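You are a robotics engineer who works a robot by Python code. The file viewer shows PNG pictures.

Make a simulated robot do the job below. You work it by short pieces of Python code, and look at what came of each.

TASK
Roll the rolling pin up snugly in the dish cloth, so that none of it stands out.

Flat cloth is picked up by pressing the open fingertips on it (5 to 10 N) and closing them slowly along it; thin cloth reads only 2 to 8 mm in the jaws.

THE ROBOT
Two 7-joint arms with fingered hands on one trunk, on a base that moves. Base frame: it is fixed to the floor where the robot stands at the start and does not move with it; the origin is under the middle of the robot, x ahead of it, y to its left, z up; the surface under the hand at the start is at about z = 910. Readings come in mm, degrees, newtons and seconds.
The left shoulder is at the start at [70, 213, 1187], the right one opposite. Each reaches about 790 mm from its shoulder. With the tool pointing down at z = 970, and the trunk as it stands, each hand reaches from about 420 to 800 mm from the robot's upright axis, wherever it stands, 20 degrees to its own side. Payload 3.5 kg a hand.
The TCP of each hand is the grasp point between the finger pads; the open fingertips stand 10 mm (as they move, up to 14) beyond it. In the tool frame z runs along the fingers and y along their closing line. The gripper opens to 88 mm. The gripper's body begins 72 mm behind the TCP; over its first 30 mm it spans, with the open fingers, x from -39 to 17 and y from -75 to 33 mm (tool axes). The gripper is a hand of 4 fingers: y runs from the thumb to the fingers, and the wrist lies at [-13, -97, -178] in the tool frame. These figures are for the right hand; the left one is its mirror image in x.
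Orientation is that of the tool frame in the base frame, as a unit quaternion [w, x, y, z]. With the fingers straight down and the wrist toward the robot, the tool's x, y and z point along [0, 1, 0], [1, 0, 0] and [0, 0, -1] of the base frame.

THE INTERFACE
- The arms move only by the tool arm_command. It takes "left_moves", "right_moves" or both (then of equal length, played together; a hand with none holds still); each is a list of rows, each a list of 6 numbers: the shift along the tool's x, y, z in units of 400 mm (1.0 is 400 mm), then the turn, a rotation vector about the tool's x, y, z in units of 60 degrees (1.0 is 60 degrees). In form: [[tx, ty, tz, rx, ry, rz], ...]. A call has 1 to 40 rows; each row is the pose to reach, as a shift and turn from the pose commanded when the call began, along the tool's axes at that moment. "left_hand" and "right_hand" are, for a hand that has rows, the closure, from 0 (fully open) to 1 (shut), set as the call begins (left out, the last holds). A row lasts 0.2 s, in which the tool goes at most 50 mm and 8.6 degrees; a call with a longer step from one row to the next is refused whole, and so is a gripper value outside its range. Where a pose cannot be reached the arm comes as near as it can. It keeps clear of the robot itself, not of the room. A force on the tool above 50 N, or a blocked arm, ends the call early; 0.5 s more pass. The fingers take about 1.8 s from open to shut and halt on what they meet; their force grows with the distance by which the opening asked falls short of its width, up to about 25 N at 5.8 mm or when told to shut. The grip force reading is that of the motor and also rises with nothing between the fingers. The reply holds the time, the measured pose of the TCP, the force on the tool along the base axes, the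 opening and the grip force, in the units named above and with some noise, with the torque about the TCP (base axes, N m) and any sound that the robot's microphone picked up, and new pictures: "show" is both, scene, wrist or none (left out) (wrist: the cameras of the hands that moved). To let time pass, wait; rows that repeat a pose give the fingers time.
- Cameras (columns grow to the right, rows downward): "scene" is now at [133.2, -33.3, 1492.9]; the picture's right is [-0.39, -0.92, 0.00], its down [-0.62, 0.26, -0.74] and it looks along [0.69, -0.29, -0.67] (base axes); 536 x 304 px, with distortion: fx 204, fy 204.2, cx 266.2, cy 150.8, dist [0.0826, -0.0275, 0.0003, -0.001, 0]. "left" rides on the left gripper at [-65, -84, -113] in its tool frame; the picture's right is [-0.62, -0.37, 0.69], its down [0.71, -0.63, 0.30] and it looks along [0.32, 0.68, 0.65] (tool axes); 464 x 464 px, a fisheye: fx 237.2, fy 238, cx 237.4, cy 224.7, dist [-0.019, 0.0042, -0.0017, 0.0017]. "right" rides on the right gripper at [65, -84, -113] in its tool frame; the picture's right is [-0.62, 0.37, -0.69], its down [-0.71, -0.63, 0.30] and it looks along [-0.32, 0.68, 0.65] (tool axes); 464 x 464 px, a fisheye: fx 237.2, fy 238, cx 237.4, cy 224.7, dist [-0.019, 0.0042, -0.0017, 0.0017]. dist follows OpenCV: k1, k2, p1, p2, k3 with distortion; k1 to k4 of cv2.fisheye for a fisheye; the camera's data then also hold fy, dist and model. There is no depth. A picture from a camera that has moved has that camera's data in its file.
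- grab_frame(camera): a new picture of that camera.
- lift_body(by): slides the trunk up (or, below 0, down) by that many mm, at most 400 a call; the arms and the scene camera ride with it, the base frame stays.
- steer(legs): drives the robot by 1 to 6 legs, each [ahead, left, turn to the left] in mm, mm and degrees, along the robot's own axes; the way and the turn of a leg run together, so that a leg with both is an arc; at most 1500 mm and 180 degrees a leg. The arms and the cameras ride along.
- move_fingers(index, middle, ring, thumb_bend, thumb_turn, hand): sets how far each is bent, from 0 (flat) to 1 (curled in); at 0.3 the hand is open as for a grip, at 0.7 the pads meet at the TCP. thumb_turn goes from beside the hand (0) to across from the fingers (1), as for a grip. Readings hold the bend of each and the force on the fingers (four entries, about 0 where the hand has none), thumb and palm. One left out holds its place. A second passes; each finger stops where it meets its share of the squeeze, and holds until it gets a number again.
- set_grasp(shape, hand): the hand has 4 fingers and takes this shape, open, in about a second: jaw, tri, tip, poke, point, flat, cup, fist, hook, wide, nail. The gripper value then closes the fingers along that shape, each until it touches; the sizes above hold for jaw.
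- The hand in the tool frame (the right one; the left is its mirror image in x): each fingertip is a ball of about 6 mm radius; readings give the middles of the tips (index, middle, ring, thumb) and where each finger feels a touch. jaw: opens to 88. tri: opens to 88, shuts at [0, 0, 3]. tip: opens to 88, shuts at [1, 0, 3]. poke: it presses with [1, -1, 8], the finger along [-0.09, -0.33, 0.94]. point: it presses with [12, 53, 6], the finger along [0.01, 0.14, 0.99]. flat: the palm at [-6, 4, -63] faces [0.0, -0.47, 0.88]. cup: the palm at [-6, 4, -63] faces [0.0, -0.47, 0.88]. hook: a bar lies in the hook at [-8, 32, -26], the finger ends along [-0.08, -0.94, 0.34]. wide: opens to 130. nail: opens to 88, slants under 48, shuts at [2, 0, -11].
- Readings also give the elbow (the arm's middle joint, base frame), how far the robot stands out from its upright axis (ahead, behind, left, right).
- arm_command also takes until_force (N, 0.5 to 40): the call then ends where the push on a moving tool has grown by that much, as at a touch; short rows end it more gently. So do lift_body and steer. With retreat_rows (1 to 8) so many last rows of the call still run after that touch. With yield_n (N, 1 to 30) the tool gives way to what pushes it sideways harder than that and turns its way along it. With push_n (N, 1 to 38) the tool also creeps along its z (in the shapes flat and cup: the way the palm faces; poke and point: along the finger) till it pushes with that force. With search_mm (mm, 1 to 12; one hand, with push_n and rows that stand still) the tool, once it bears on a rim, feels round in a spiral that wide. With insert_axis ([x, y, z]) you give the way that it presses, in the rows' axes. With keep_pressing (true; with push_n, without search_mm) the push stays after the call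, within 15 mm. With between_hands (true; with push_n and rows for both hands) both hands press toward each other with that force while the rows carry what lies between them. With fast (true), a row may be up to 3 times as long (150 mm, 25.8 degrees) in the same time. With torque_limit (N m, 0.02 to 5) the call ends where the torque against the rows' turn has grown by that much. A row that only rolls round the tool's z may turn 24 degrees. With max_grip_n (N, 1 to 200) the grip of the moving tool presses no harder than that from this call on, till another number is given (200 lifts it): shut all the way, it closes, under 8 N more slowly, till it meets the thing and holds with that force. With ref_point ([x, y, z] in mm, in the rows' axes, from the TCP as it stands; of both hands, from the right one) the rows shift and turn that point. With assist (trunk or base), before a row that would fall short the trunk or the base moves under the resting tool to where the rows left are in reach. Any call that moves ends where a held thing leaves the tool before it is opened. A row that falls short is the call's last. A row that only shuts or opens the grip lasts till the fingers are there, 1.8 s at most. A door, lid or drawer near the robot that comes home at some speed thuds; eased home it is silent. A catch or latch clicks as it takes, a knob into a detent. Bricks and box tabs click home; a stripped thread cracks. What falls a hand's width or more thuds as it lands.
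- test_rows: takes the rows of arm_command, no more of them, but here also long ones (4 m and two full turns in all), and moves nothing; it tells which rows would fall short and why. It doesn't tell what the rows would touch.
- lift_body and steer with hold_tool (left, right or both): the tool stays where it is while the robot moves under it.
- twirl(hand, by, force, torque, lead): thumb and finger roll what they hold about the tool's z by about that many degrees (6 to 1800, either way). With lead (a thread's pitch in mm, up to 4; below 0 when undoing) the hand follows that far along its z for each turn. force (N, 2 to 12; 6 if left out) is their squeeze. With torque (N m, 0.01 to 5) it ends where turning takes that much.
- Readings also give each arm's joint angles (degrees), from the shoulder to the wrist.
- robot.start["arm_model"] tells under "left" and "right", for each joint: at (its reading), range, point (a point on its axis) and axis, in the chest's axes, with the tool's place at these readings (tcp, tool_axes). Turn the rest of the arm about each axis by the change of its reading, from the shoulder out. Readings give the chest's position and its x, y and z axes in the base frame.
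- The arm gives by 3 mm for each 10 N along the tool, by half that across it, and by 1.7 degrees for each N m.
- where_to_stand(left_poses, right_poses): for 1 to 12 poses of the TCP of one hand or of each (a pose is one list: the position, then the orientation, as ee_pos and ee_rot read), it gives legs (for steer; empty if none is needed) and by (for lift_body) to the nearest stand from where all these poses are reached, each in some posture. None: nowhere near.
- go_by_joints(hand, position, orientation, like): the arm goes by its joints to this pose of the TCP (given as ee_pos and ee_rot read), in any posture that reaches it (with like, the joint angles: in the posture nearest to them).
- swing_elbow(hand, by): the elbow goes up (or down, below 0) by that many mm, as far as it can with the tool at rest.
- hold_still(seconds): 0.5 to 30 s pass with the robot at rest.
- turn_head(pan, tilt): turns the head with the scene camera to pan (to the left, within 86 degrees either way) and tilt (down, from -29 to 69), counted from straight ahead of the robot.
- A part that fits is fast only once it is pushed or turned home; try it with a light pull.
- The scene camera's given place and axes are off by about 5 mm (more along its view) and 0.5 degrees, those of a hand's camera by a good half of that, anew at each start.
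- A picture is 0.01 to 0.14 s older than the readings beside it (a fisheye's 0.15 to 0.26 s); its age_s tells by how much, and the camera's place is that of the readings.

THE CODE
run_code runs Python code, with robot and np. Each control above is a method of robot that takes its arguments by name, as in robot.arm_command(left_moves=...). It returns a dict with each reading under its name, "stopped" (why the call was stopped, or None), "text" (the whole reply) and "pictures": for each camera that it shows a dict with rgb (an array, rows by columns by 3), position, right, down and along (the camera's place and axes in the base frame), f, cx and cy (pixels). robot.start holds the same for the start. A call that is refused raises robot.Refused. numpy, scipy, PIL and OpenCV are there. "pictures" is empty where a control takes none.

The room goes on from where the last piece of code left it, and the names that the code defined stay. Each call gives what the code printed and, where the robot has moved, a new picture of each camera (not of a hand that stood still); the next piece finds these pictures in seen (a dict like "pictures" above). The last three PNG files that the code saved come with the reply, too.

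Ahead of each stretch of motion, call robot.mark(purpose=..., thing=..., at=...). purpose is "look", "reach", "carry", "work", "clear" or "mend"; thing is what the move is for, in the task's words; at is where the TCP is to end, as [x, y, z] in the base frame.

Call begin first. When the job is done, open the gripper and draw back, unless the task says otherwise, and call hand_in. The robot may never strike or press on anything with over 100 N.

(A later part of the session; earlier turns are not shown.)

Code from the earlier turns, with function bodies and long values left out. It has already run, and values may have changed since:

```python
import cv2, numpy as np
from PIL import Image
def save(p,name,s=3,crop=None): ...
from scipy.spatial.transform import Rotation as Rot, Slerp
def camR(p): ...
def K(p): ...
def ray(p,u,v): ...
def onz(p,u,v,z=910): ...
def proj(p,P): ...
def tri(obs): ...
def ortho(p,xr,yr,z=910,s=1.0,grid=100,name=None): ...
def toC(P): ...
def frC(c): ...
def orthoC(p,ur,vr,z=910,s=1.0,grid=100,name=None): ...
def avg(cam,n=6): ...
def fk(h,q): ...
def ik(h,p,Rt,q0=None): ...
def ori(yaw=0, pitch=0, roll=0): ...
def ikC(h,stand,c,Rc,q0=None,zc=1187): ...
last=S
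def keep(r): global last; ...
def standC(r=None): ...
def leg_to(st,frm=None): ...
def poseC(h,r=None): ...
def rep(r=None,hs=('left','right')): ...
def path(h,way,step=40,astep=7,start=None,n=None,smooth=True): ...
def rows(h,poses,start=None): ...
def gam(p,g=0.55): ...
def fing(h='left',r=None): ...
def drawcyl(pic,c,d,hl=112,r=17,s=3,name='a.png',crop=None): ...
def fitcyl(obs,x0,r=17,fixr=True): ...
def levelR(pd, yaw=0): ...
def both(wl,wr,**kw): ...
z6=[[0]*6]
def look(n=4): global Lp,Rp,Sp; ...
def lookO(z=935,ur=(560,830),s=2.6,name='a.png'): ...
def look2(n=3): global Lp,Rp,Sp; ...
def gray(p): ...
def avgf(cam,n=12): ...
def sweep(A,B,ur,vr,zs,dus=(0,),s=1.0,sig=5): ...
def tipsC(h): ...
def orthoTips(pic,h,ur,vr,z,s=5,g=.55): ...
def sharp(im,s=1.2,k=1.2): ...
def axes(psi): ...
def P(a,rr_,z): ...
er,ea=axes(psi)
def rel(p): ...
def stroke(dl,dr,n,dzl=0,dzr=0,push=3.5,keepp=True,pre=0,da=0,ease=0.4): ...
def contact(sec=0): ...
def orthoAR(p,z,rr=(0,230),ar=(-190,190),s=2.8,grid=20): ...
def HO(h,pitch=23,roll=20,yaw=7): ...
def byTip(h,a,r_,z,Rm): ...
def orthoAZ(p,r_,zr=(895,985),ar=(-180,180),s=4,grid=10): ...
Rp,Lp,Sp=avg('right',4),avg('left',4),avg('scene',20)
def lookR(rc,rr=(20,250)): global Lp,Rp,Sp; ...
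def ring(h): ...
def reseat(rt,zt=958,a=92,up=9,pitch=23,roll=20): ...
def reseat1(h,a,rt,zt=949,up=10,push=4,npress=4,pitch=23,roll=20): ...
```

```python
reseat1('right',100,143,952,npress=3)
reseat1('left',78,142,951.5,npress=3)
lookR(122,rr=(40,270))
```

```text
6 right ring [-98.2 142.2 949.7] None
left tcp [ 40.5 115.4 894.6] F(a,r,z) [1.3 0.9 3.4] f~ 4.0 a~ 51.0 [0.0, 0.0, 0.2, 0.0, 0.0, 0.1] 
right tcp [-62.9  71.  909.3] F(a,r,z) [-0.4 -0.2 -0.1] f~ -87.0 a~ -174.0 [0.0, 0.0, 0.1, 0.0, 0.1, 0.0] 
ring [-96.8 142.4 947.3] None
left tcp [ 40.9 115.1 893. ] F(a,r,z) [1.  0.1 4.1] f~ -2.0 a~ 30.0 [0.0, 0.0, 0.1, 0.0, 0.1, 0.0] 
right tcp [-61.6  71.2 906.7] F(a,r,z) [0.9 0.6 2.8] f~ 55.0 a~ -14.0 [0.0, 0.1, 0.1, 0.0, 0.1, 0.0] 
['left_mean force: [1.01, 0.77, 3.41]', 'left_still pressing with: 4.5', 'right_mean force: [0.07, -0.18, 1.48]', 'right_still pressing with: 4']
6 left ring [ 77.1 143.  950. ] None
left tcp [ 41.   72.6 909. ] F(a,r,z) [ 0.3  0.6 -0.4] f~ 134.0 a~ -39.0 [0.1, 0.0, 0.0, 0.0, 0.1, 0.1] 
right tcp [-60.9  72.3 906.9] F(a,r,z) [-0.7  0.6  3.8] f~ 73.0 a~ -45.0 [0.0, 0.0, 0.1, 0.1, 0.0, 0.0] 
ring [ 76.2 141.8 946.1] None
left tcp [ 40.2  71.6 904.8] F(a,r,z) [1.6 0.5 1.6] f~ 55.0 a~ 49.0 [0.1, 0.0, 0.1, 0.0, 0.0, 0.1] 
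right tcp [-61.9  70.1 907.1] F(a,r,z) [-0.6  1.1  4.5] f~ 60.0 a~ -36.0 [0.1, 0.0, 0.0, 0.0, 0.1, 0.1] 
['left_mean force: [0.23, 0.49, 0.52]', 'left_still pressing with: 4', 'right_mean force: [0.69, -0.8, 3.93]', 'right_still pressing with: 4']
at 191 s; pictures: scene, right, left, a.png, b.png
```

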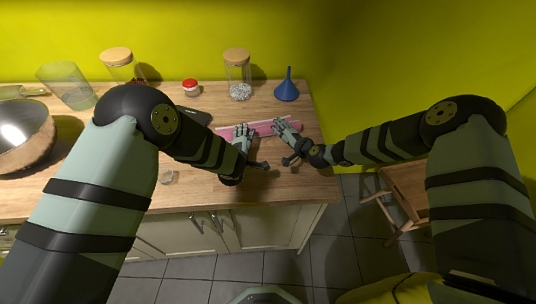

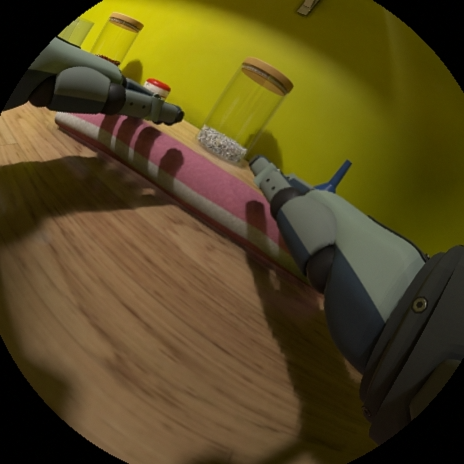

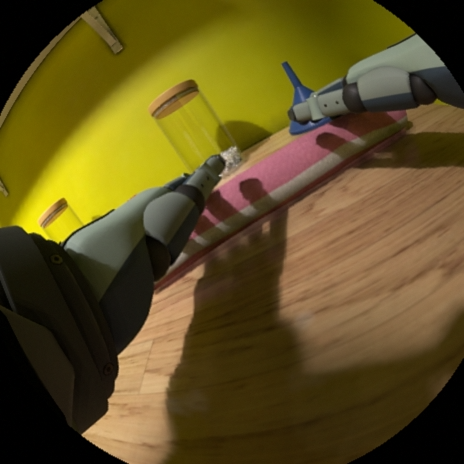

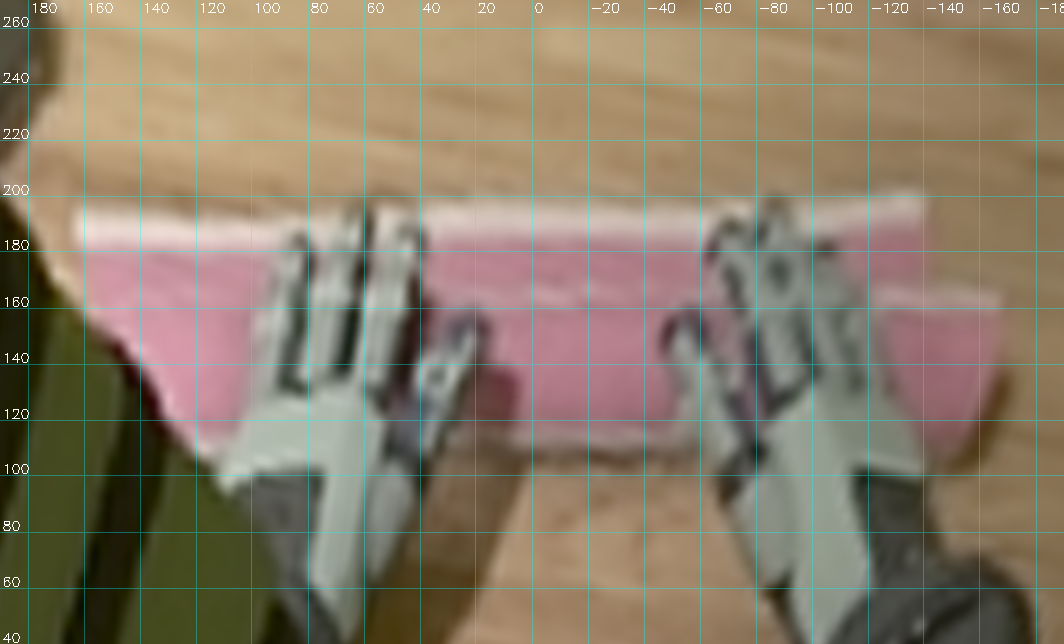

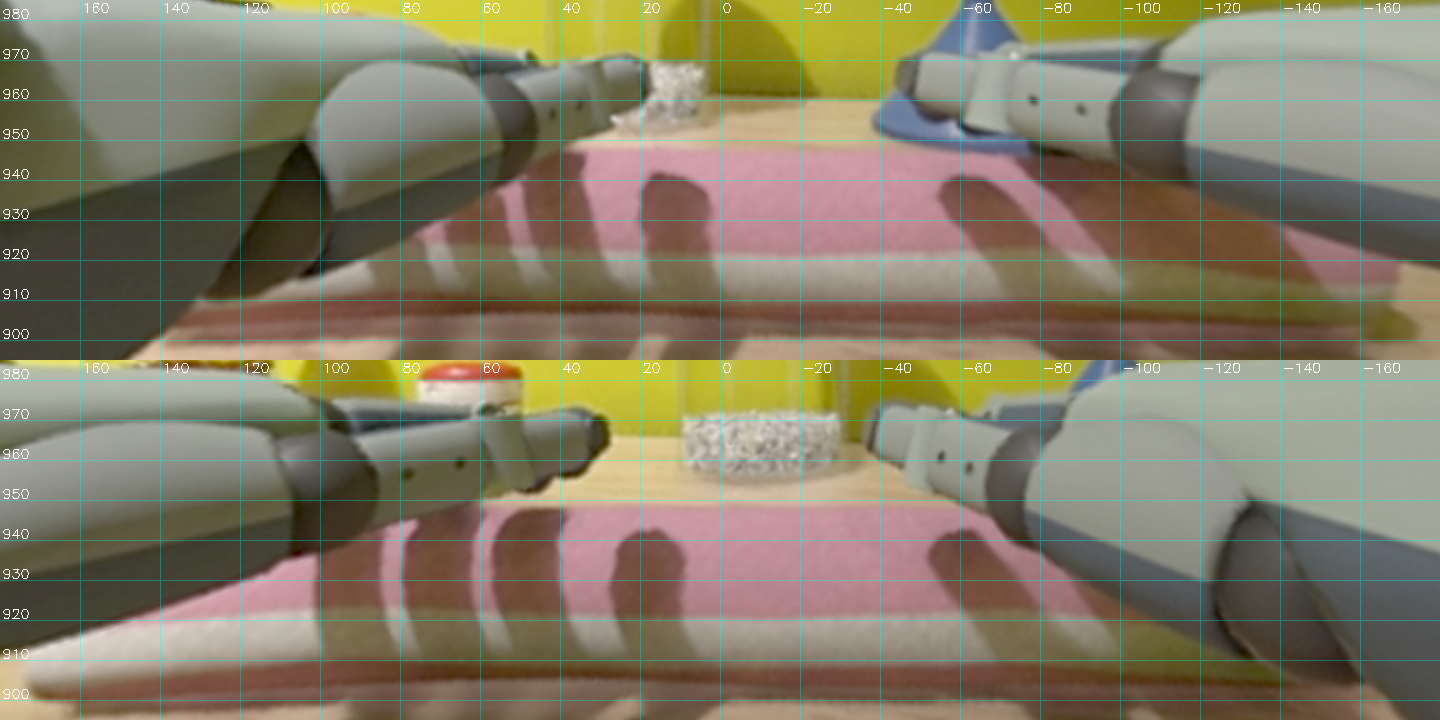

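```python
robot.mark(purpose='work',thing='rolling pin in the dish cloth',at=frC(poseC('left')[0]+84*er+[0,0,-8]).tolist())
r=stroke(84,84,17,dzl=-8,dzr=-8,push=4.5,pre=0,ease=0.3); contact()
for h in ('left','right'): print(ring(h).round(1), last[h+'_fingertips'])
lookR(163,rr=(70,300))
for p in (Lp,Rp,Sp): print(rel(toC(p['position'])).round(1))
```

```text
t 194.6 stopped None stand [  71.  -487.9   -0.4] chest z 1186.9
left pos [ 750.6 -452.1  895.2] ypr [ 11.   23.6 -21.6] F [-0.8  0.8  1.2] T [0.01, 0.0, 0.0] open 0.0 grip 0.1 ff [0.1, 0.0, 0.0, 0.0, 0.1, 0.1] elbow [ 430.  -334.9 1244.4]
right pos [ 768.  -551.6  898.9] ypr [ 7.9 23.8 21.5] F [-0.1  1.3  5.2] T [-0.21, -0.13, 0.04] open 80.8 grip 0.1 ff [0.1, 0.1, 0.1, 0.0, 0.0, 0.0] elbow [ 435.  -754.6 1206. ]
left tcp [ 40.4 154.4 895.2] F(a,r,z) [ 0.9 -0.7  1.2] f~ -32.0 a~ 47.0 [0.1, 0.0, 0.0, 0.0, 0.1, 0.1] 
right tcp [-60.5 155.1 898.9] F(a,r,z) [1.3 0.2 5.2] f~ 20.0 a~ -31.0 [0.1, 0.1, 0.1, 0.0, 0.0, 0.0] 
[ 75.9 224.9 936.4] [[-9.9, 81.5, -20.5], [9.2, 88.3, -15.8], [27.2, 81.2, -20.8], [-33.9, 48.4, -38.9]]
[-95.7 226.1 939.8] [[9.7, 80.3, -20.2], [-9.0, 89.4, -16.5], [-27.0, 82.8, -20.9], [33.7, 47.8, -39.5]]
[ 18.8  26.4 979.6]
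[-38.6  27.2 983.2]
[  93.3 -388.4 1477.9]
at 195 s; pictures: scene, right, left, a.png, b.png
```

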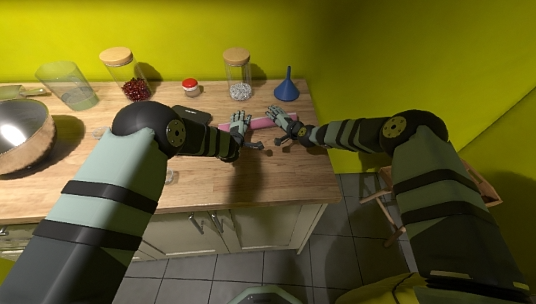

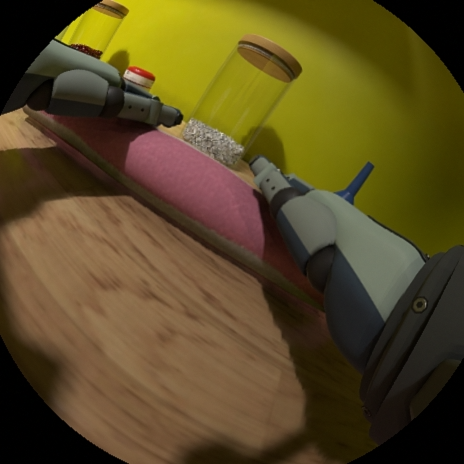

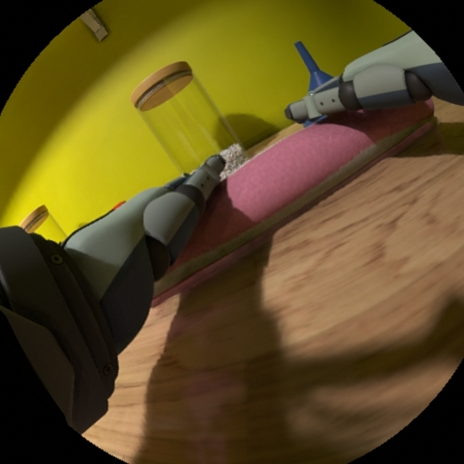

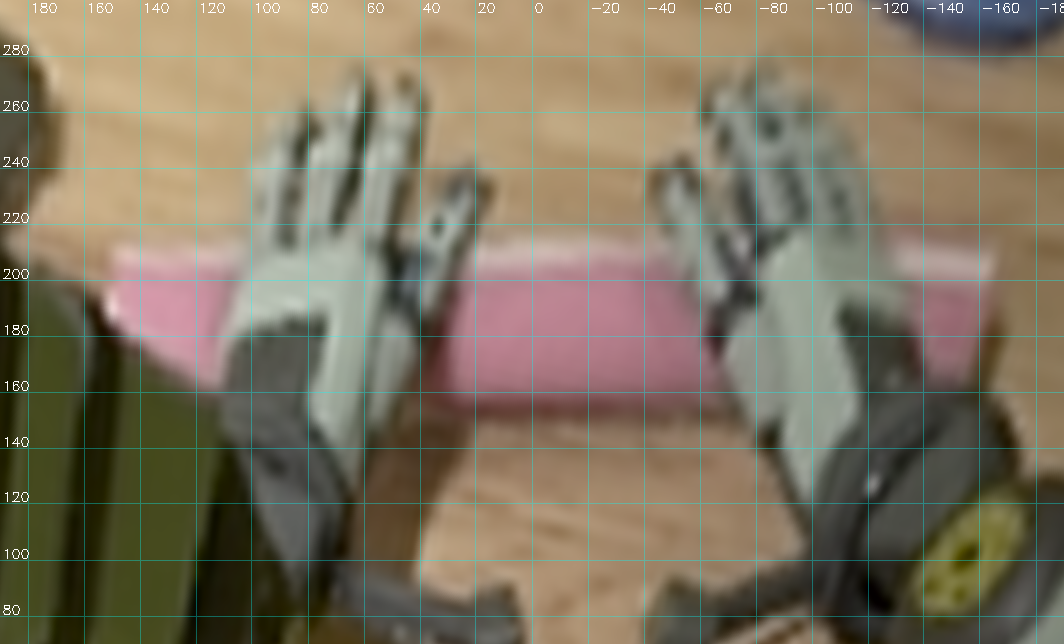

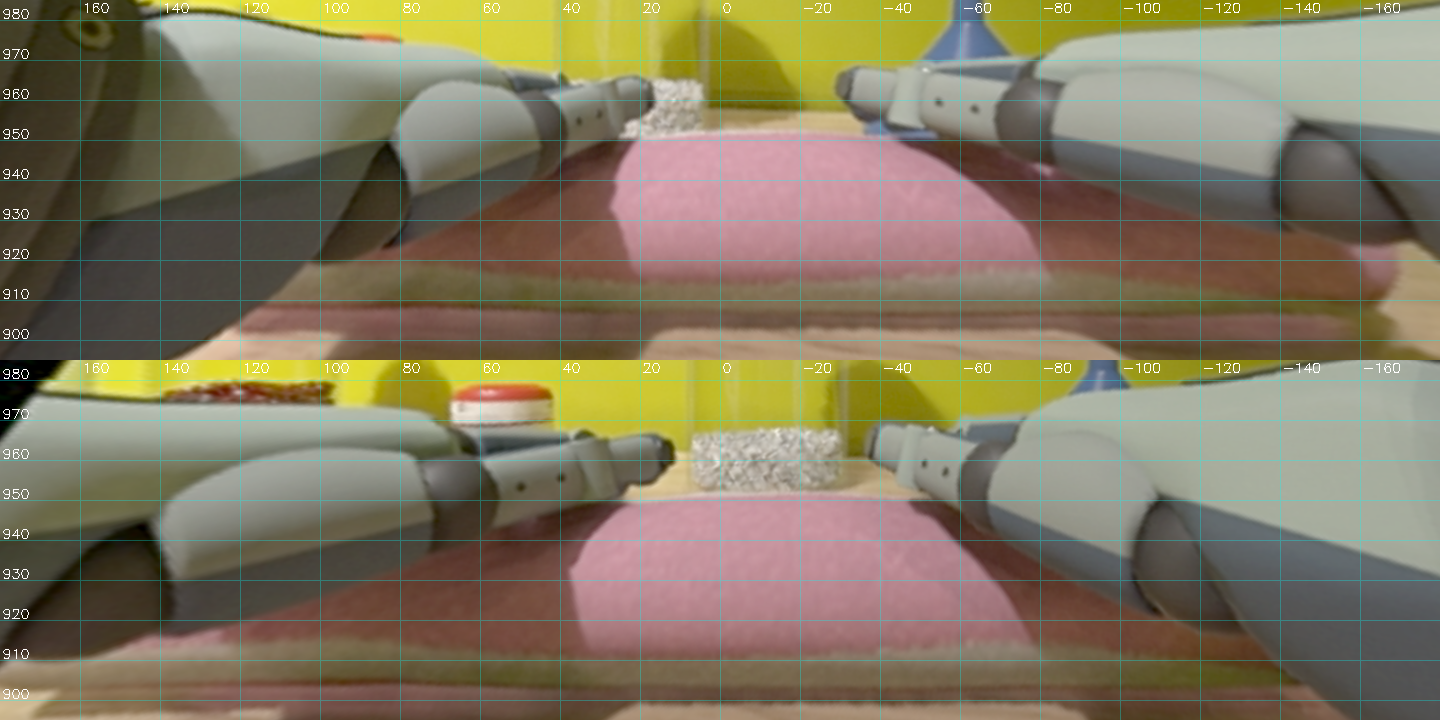

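```python
robot.mark(purpose='work',thing='rolling pin in the dish cloth',at=frC(poseC('left')[0]+32*er).tolist())
r=stroke(32,32,8,dzl=-1,dzr=-1,push=4.5,pre=0,ease=0.4); contact()
for h in ('left','right'): print(ring(h).round(1), last[h+'_fingertips'])
lookR(182,rr=(80,310))
for p in (Lp,Rp,Sp): print(rel(toC(p['position'])).round(1))
```

```text
t 197.0 stopped None stand [  71.  -487.9   -0.4] chest z 1187.0
left pos [ 782.8 -448.8  895.6] ypr [ 11.4  24.1 -21.6] F [-1.   0.6  7.6] T [0.2, 0.08, 0.02] open 0.0 grip 0.0 ff [0.0, 0.1, 0.0, 0.0, 0.1, 0.0] elbow [ 433.3 -334.9 1220.4]
right pos [ 799.6 -547.8  898.1] ypr [ 7.9 23.7 21.4] F [-0.6  0.3  6.2] T [-0.29, -0.03, -0.02] open 80.8 grip 0.0 ff [0.0, 0.0, 0.0, 0.1, 0.1, 0.0] elbow [ 437.5 -735.  1179.7]
left tcp [ 38.4 186.7 895.6] F(a,r,z) [ 0.7 -0.9  7.6] f~ -12.0 a~ 32.0 [0.0, 0.1, 0.0, 0.0, 0.1, 0.0] 
right tcp [-62.  187.  898.1] F(a,r,z) [ 0.4 -0.6  6.2] f~ -7.0 a~ -43.0 [0.0, 0.0, 0.0, 0.1, 0.1, 0.0] 
[ 74.4 256.7 937.3] [[-9.9, 81.5, -20.5], [9.2, 88.3, -15.8], [26.3, 81.4, -20.4], [-33.9, 48.4, -38.9]]
[-97.2 258.  939. ] [[9.7, 80.3, -20.2], [-9.0, 89.4, -16.5], [-26.9, 81.4, -19.5], [33.7, 47.8, -39.5]]
[ 18.4  57.6 979.1]
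[-37.9  58.2 981.5]
[  93.9 -390.7 1478.2]
at 197 s; pictures: scene, right, left, a.png, b.png
```

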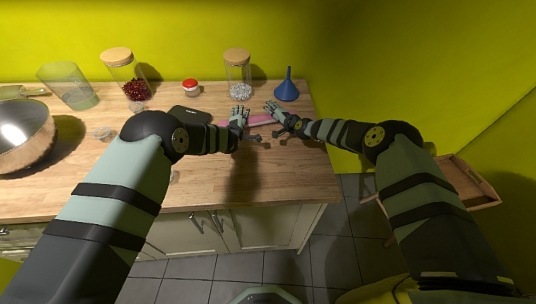

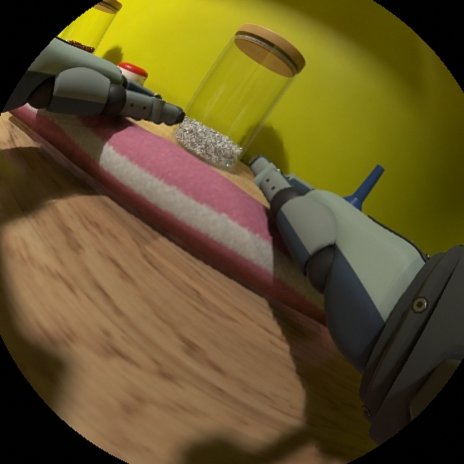

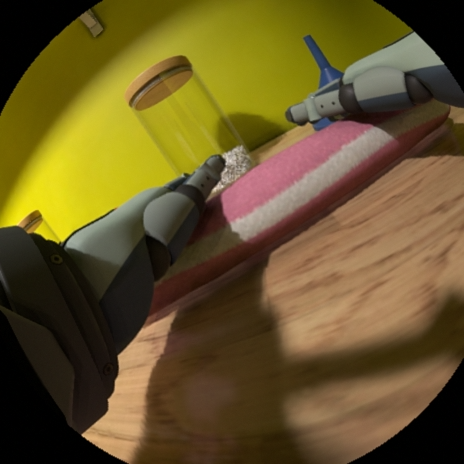

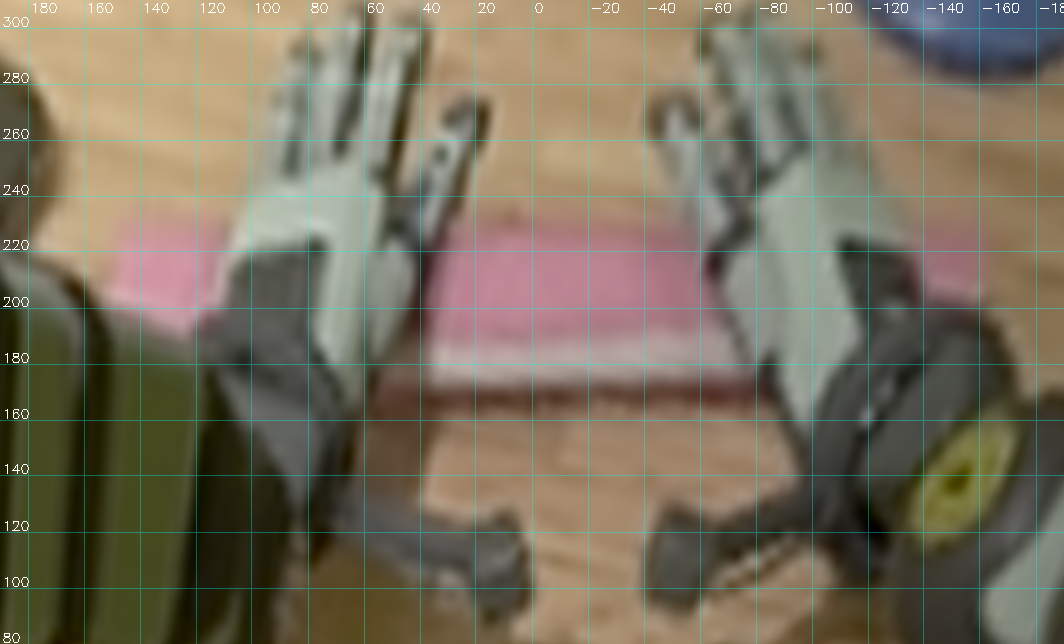

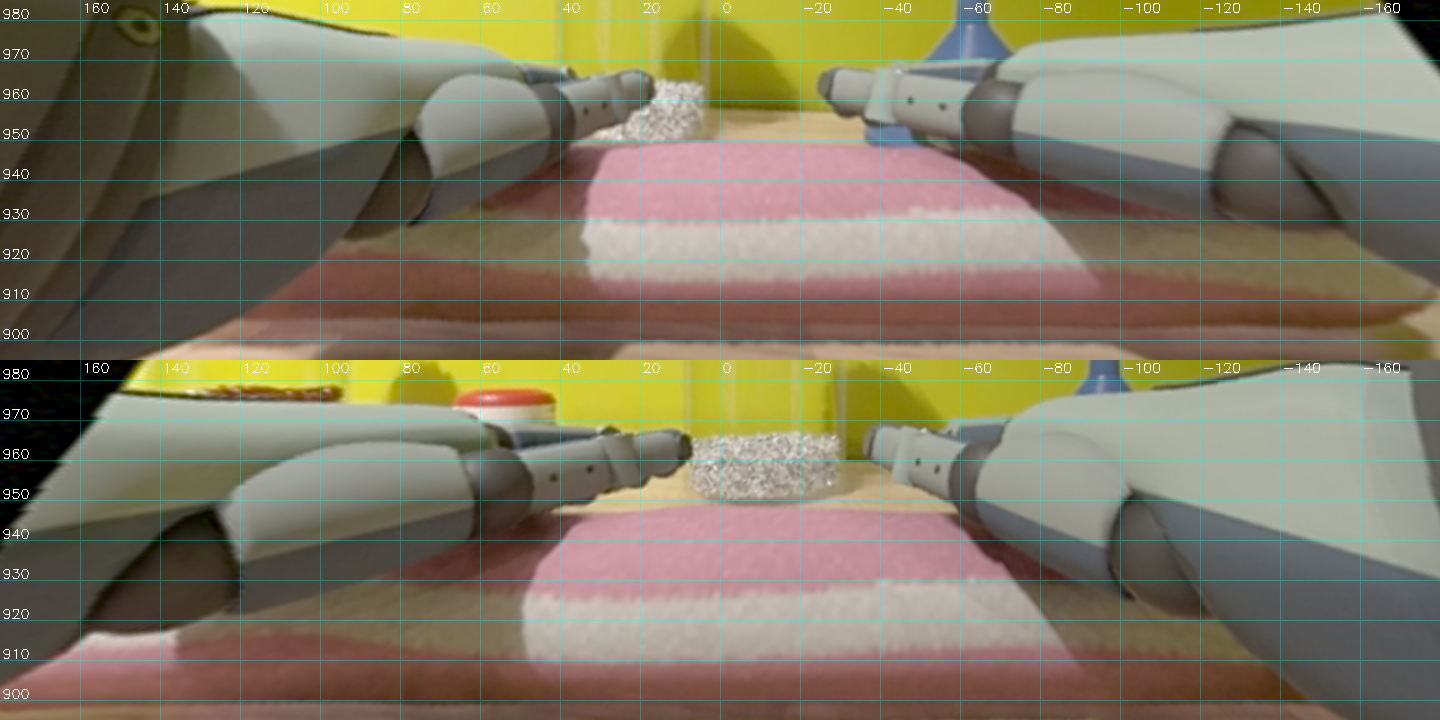

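```python
h='right'; q=ring(h); Rm=HO(h)
w=[byTip(h,97,q[1]-3,q[2]+13,poseC(h)[1]),byTip(h,96,215,967,Rm),byTip(h,94,172,967,Rm),byTip(h,92,147,954,Rm),byTip(h,92,143,931,Rm)]
rs=rows(h,path(h,w,step=20,astep=5))
robot.mark(purpose='clear',thing='rolling pin in the dish cloth',at=frC(w[-1][0]).tolist())
r=keep(robot.arm_command(right_moves=rs)); print(len(rs),r['stopped']); contact(); print(np.array([rel(t) for t in tipsC('right')]).round(1).tolist())
lookR(182,rr=(80,310)); Rp0,Lp0,Sp0=Rp,Lp,Sp
save(gam(Rp,.6),'c.png',2)
```

```text
11 None
left tcp [ 38.6 188.4 895.9] F(a,r,z) [ 0.2 -1.8  5.2] f~ -21.0 a~ 37.0 [0.0, 0.0, 0.0, 0.0, 0.0, 0.0] 
right tcp [-55.8  70.4 887.8] F(a,r,z) [ 0.  -0.3 -0.6] f~ -121.0 a~ -7.0 [0.0, 0.1, 0.0, 0.0, 0.0, 0.1] 
[[-57.0, 135.0, 940.5], [-73.3, 147.0, 934.5], [-91.4, 142.2, 928.6], [-40.7, 95.0, 952.2]]
at 200 s; pictures: scene, right, a.png, b.png, c.png
```

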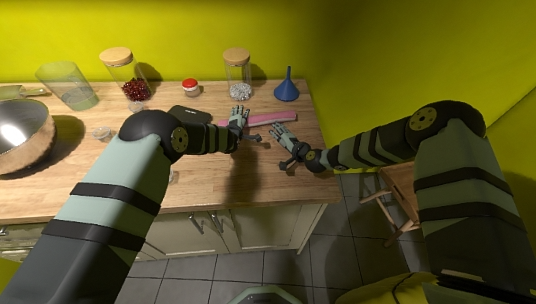

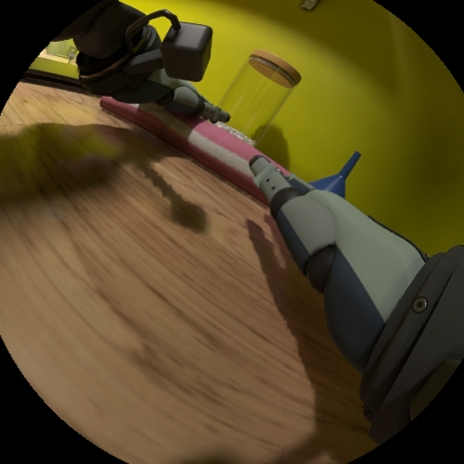

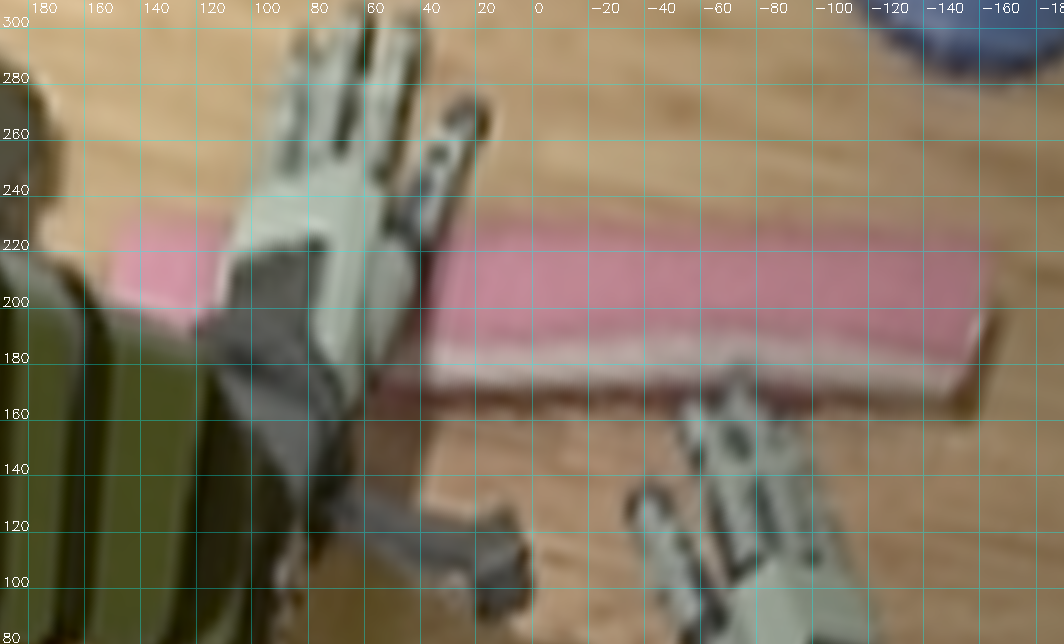

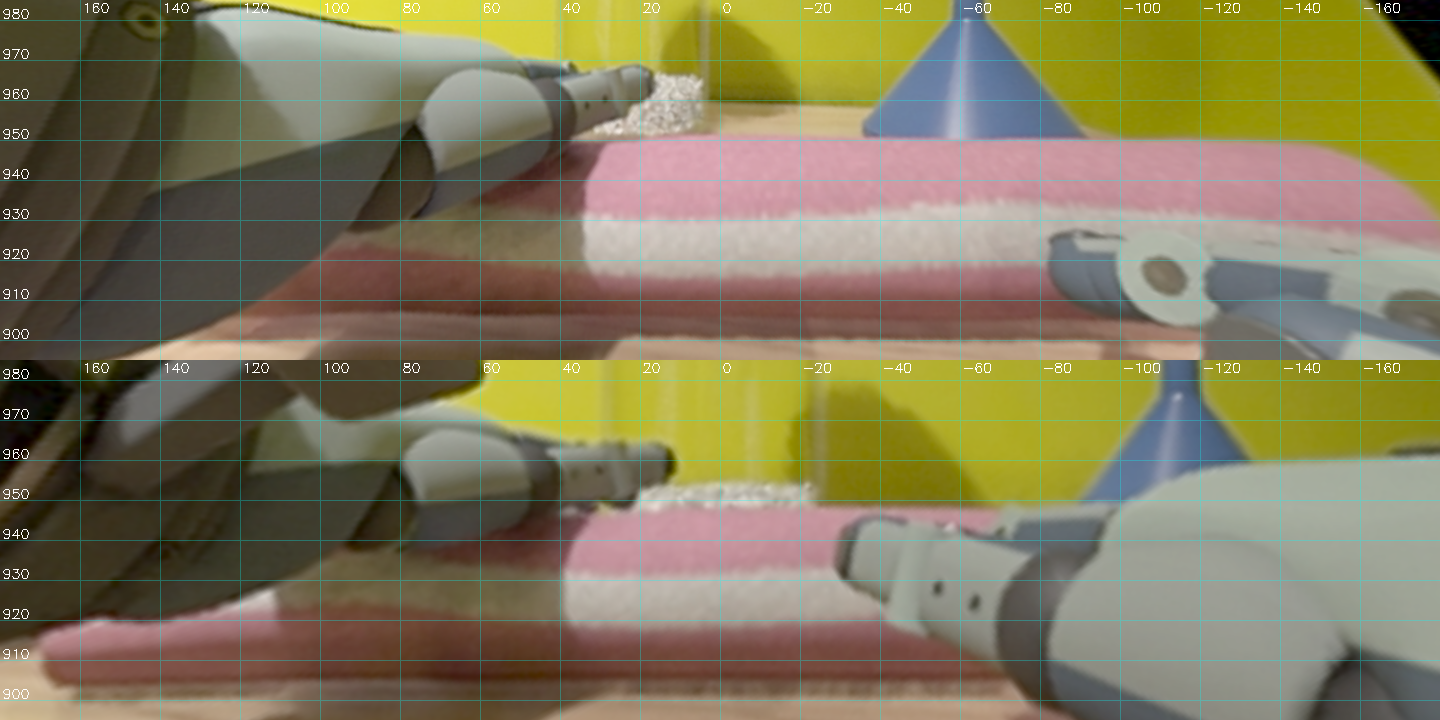

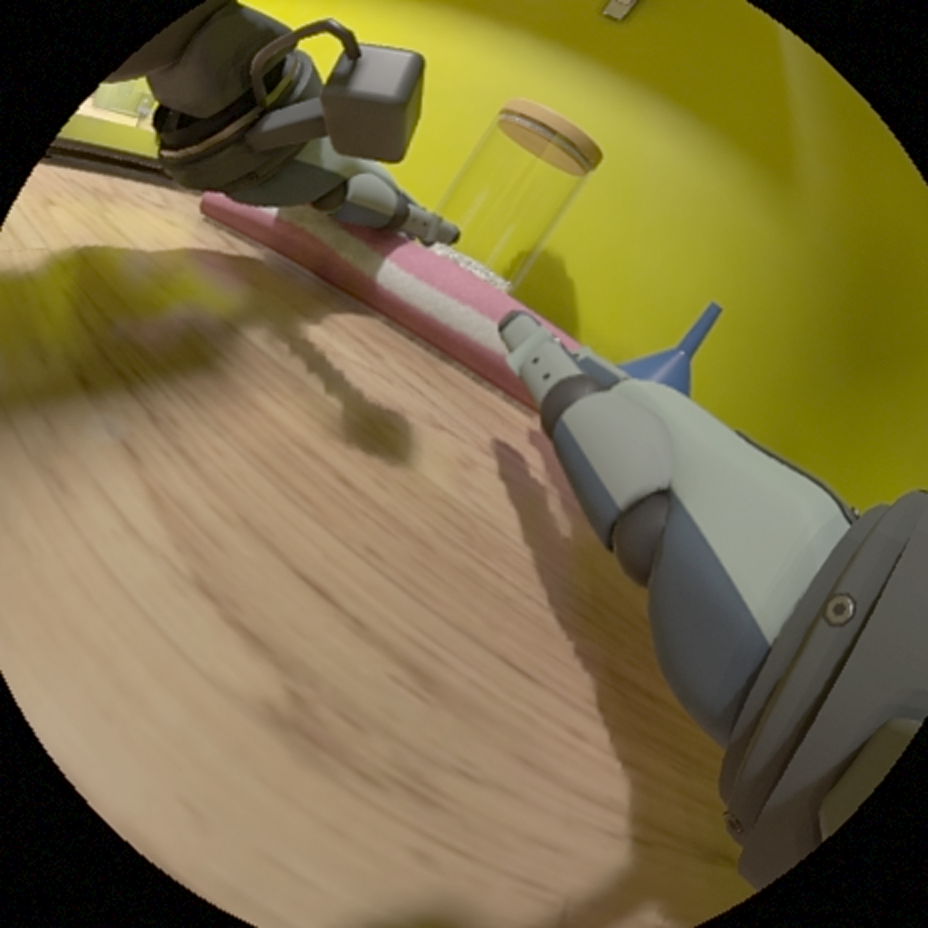

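```python
p,Rm=poseC('left')
robot.mark(purpose='clear',thing='rolling pin in the dish cloth',at=frC(p+[0,0,16]).tolist())
rs=rows('left',[(p+np.array([0,0,z]),Rm) for z in (1.5,3,4.5,6.5,9,13,17)])
r=keep(robot.arm_command(left_moves=rs)); contact()
r=keep(robot.hold_still(seconds=1.5)); contact()
lookR(182,rr=(80,310))
```

```text
left tcp [ 38.9 188.4 908.5] F(a,r,z) [-0.3  1.  -0.7] f~ 199.0 a~ -16.0 [0.0, 0.1, 0.0, 0.1, 0.0, 0.1] 
right tcp [-54.6  71.9 886.9] F(a,r,z) [0.5 1.1 0.1] f~ 249.0 a~ 173.0 [0.0, 0.1, 0.1, 0.0, 0.0, 0.0] 
left tcp [ 38.6 186.9 909.9] F(a,r,z) [-0.3  0.9 -0.4] f~ 201.0 a~ 53.0 [0.1, 0.0, 0.1, 0.0, 0.0, 0.0] 
right tcp [-54.6  71.9 886.8] F(a,r,z) [-0.7  0.2 -0.1] f~ -56.0 a~ -138.0 [0.1, 0.0, 0.0, 0.1, 0.0, 0.0]
at 203 s; pictures: scene, left, a.png, b.png
```

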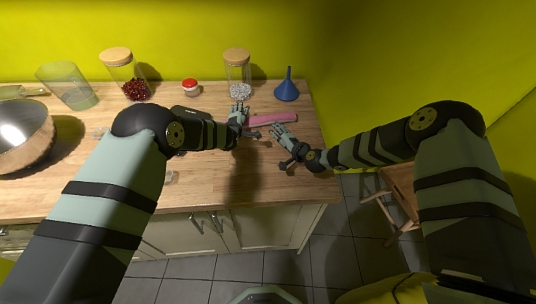

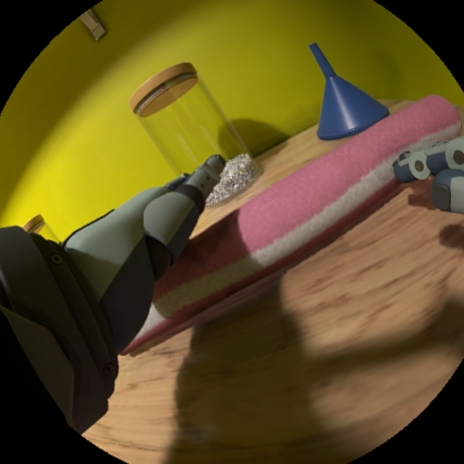

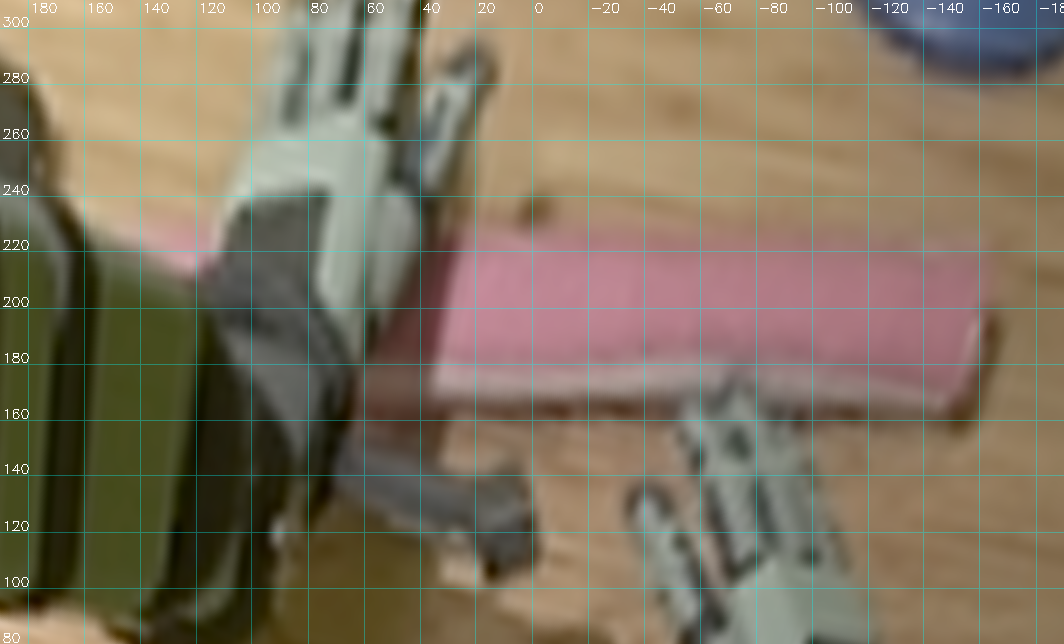

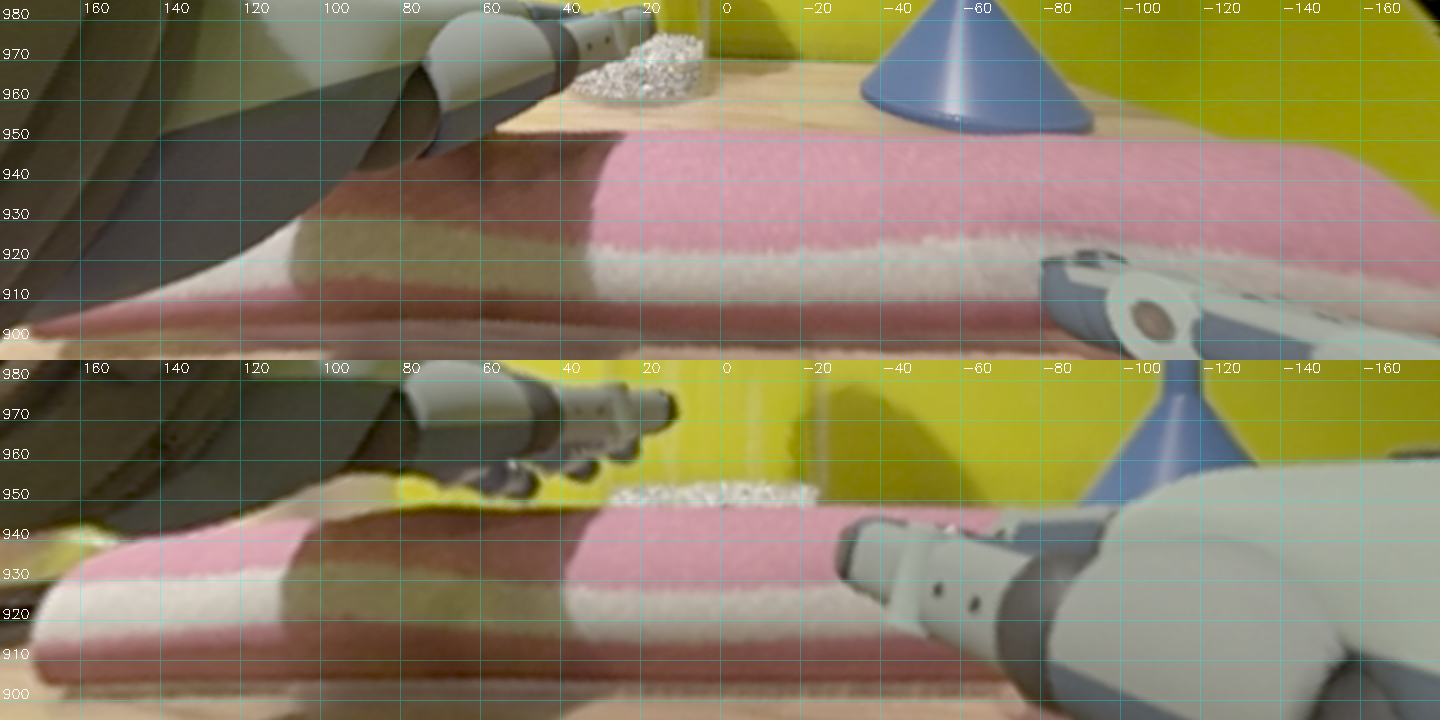

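```python
Rp1,Lp1,Sp1=Rp,Lp,Sp
p,Rm=poseC('right')
robot.mark(purpose='clear',thing='rolling pin in the dish cloth',at=frC(p-9*er).tolist())
rs=rows('right',[(p-er*d,Rm) for d in (1.5,3.5,6,8,9)])
r=keep(robot.arm_command(right_moves=rs))
r=keep(robot.hold_still(seconds=2)); contact(); print(np.array([rel(t) for t in tipsC('right')]).round(1).tolist())
lookR(182,rr=(80,310))
Image.fromarray(np.hstack([gam(Lp1,.6)['rgb'][60:330,200:464],gam(Lp,.6)['rgb'][60:330,200:464]])).resize((528*3,270*3),Image.BICUBIC).save('c.png')
```

```text
left tcp [ 38.6 186.9 909.9] F(a,r,z) [0.2 0.9 0.2] f~ 71.0 a~ -54.0 [0.1, 0.0, 0.0, 0.0, 0.1, 0.2] 
right tcp [-54.4  63.4 885.7] F(a,r,z) [ 0.2 -0.5 -0.2] f~ -73.0 a~ 5.0 [0.0, 0.1, 0.0, 0.0, 0.0, 0.1] 
[[-55.5, 128.0, 938.3], [-71.8, 140.0, 932.3], [-89.9, 135.2, 926.4], [-39.2, 88.0, 950.0]]
at 206 s; pictures: scene, right, a.png, b.png, c.png
```

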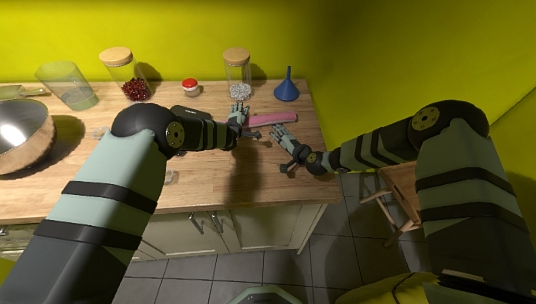

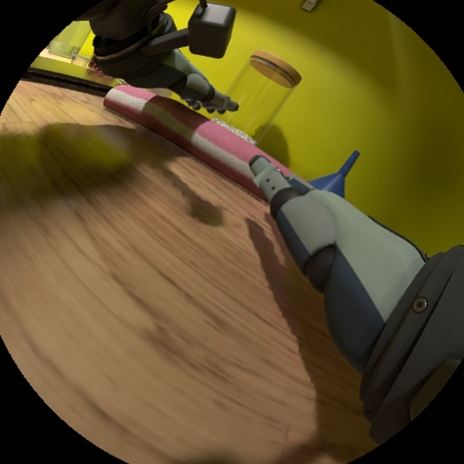

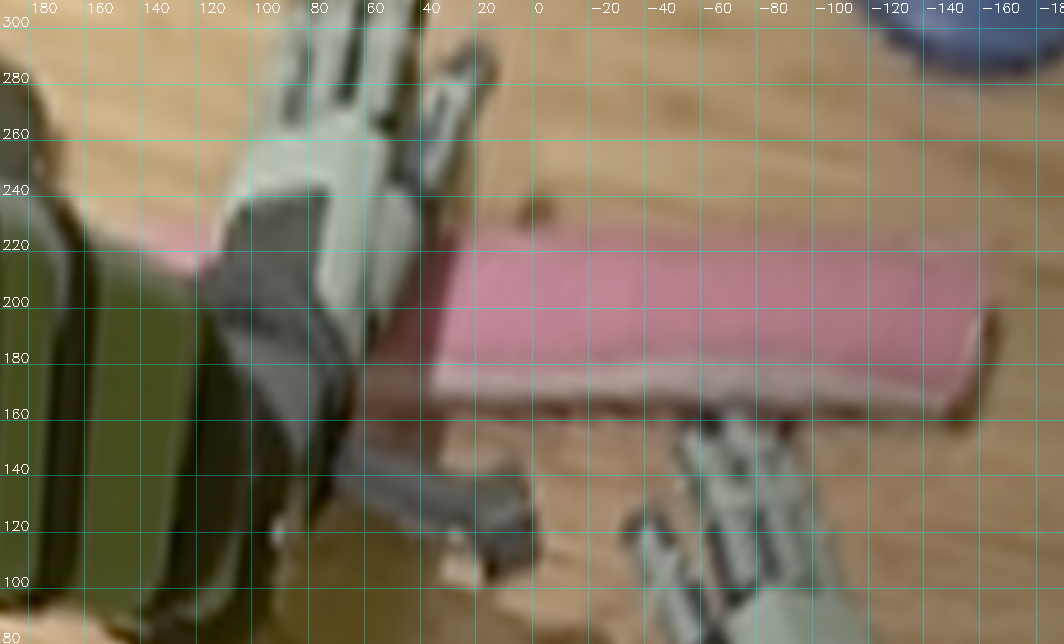

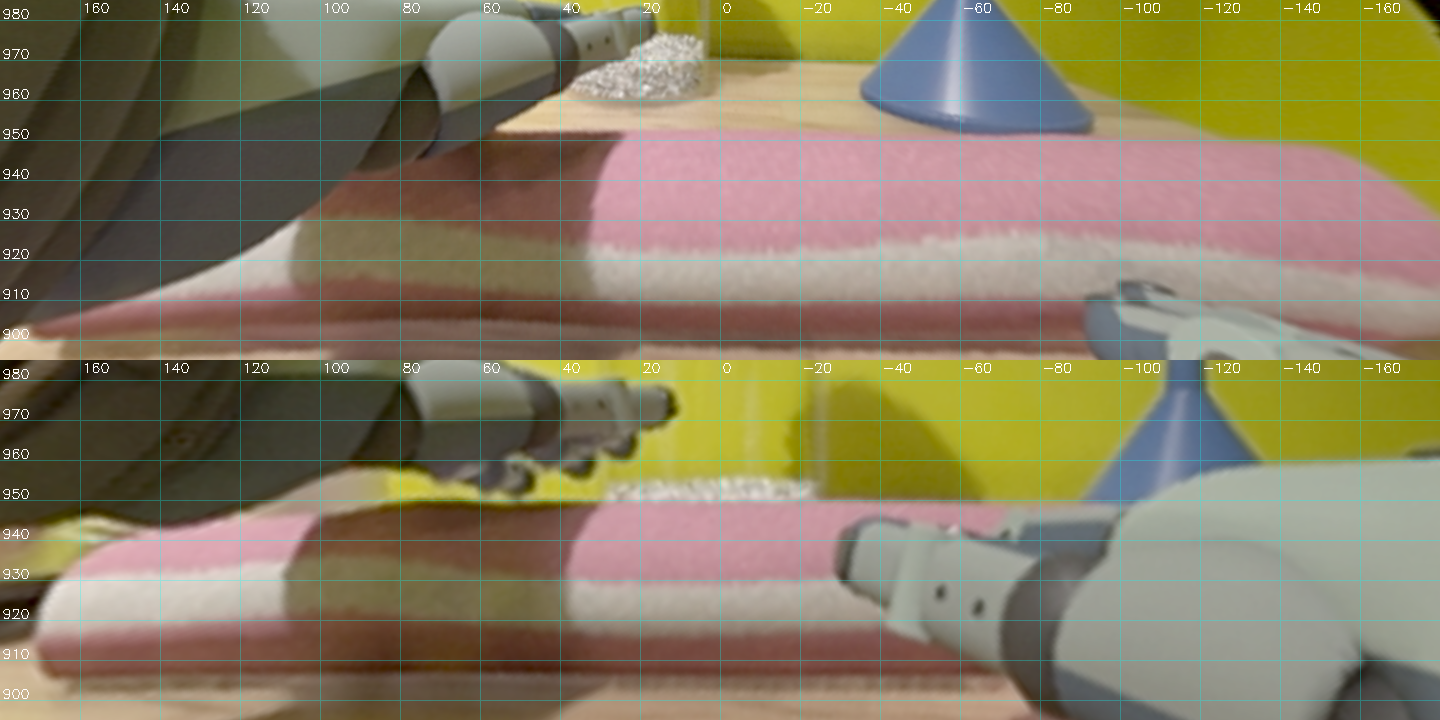

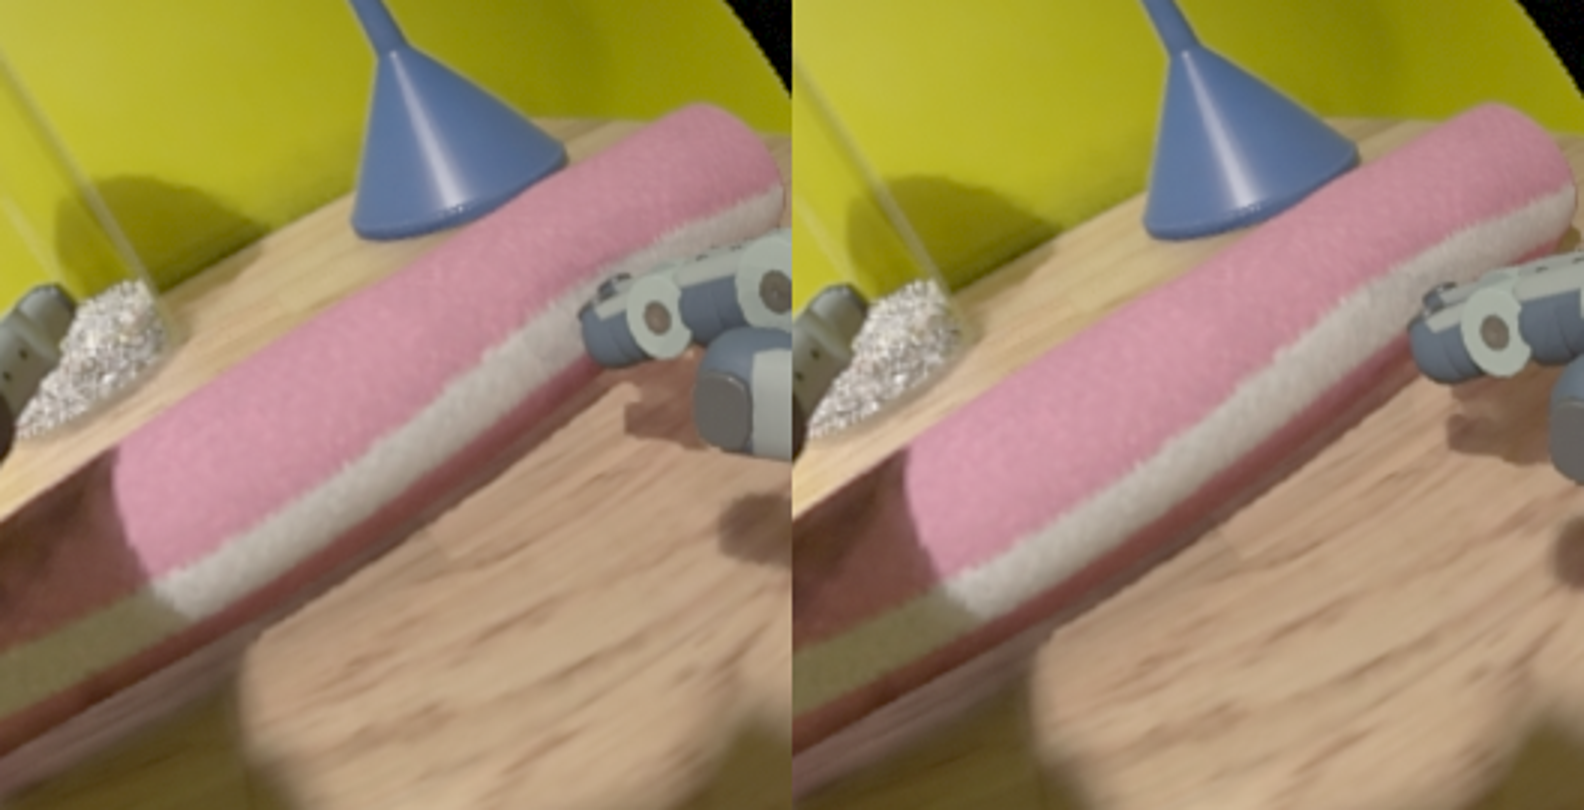

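```python
camT=np.array([65,-84,-113.])
def byCam(a,r_,z,Rm): return (P(a,r_,z)-Rm@camT,Rm)
print(rel(poseC('right')[0]+poseC('right')[1]@camT))
def RO(y,pitch=24,roll=15): return Rot.from_euler('z',y,degrees=True).as_matrix()@HO('right',pitch,roll,0)
w=[byCam(-90,-72,990,RO(10,24,19)),byCam(-220,-35,1000,RO(20,24,17)),byCam(-325,80,995,RO(33,24,15))]
ps=path('right',w,step=40,astep=6); T=np.array(last['right_fingertips'])
for p,Rm in ps:
    tp=np.array([rel(p+Rm@t) for t in T])
    droll=min(np.linalg.norm([max(-155-t[0],0),t[1]-180,t[2]-931]) for t in tp)-22-6
    dfun=min(np.hypot(t[0]+165,t[1]-343) for t in tp)-57-6
    print(rel(p).round(0),round(droll),round(dfun),tp[:,2].min().round(0))
rs=rows('right',ps); print(robot.test_rows(right_moves=rs)['text'][:300])
Sp=avg('scene',3); save(gam(Sp,.7),'a.png',3)
```

```text
[-32.6 -64.6 970.6]
[-73.  60. 893.] 15 155 934.0
[-97.  57. 901.] 20 152 942.0
[-124.   55.  906.] 23 149 947.0
[-156.   62.  910.] 19 139 952.0
[-189.   76.  914.] 24 127 955.0
[-217.   94.  915.] 34 114 957.0
[-239.  114.  915.] 45 102 957.0
[-259.  137.  915.] 61 89 957.0
[-275.  162.  914.] 74 77 957.0
[-288.  186.  913.] 86 68 956.0
[-296.  207.  911.] 97 61 955.0
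right hand would fall short: row 9, 10, 11 (row 9: the arm is stretched; short by 26.0 mm and 2.0 degrees; no clear posture reaches the last pose from here; it does with the base 200.0 mm ahead and 0.0 to the left; with assist the robot looks for a place from which the rows are in reach)
right finge
at 206 s; pictures: scene, a.png
```

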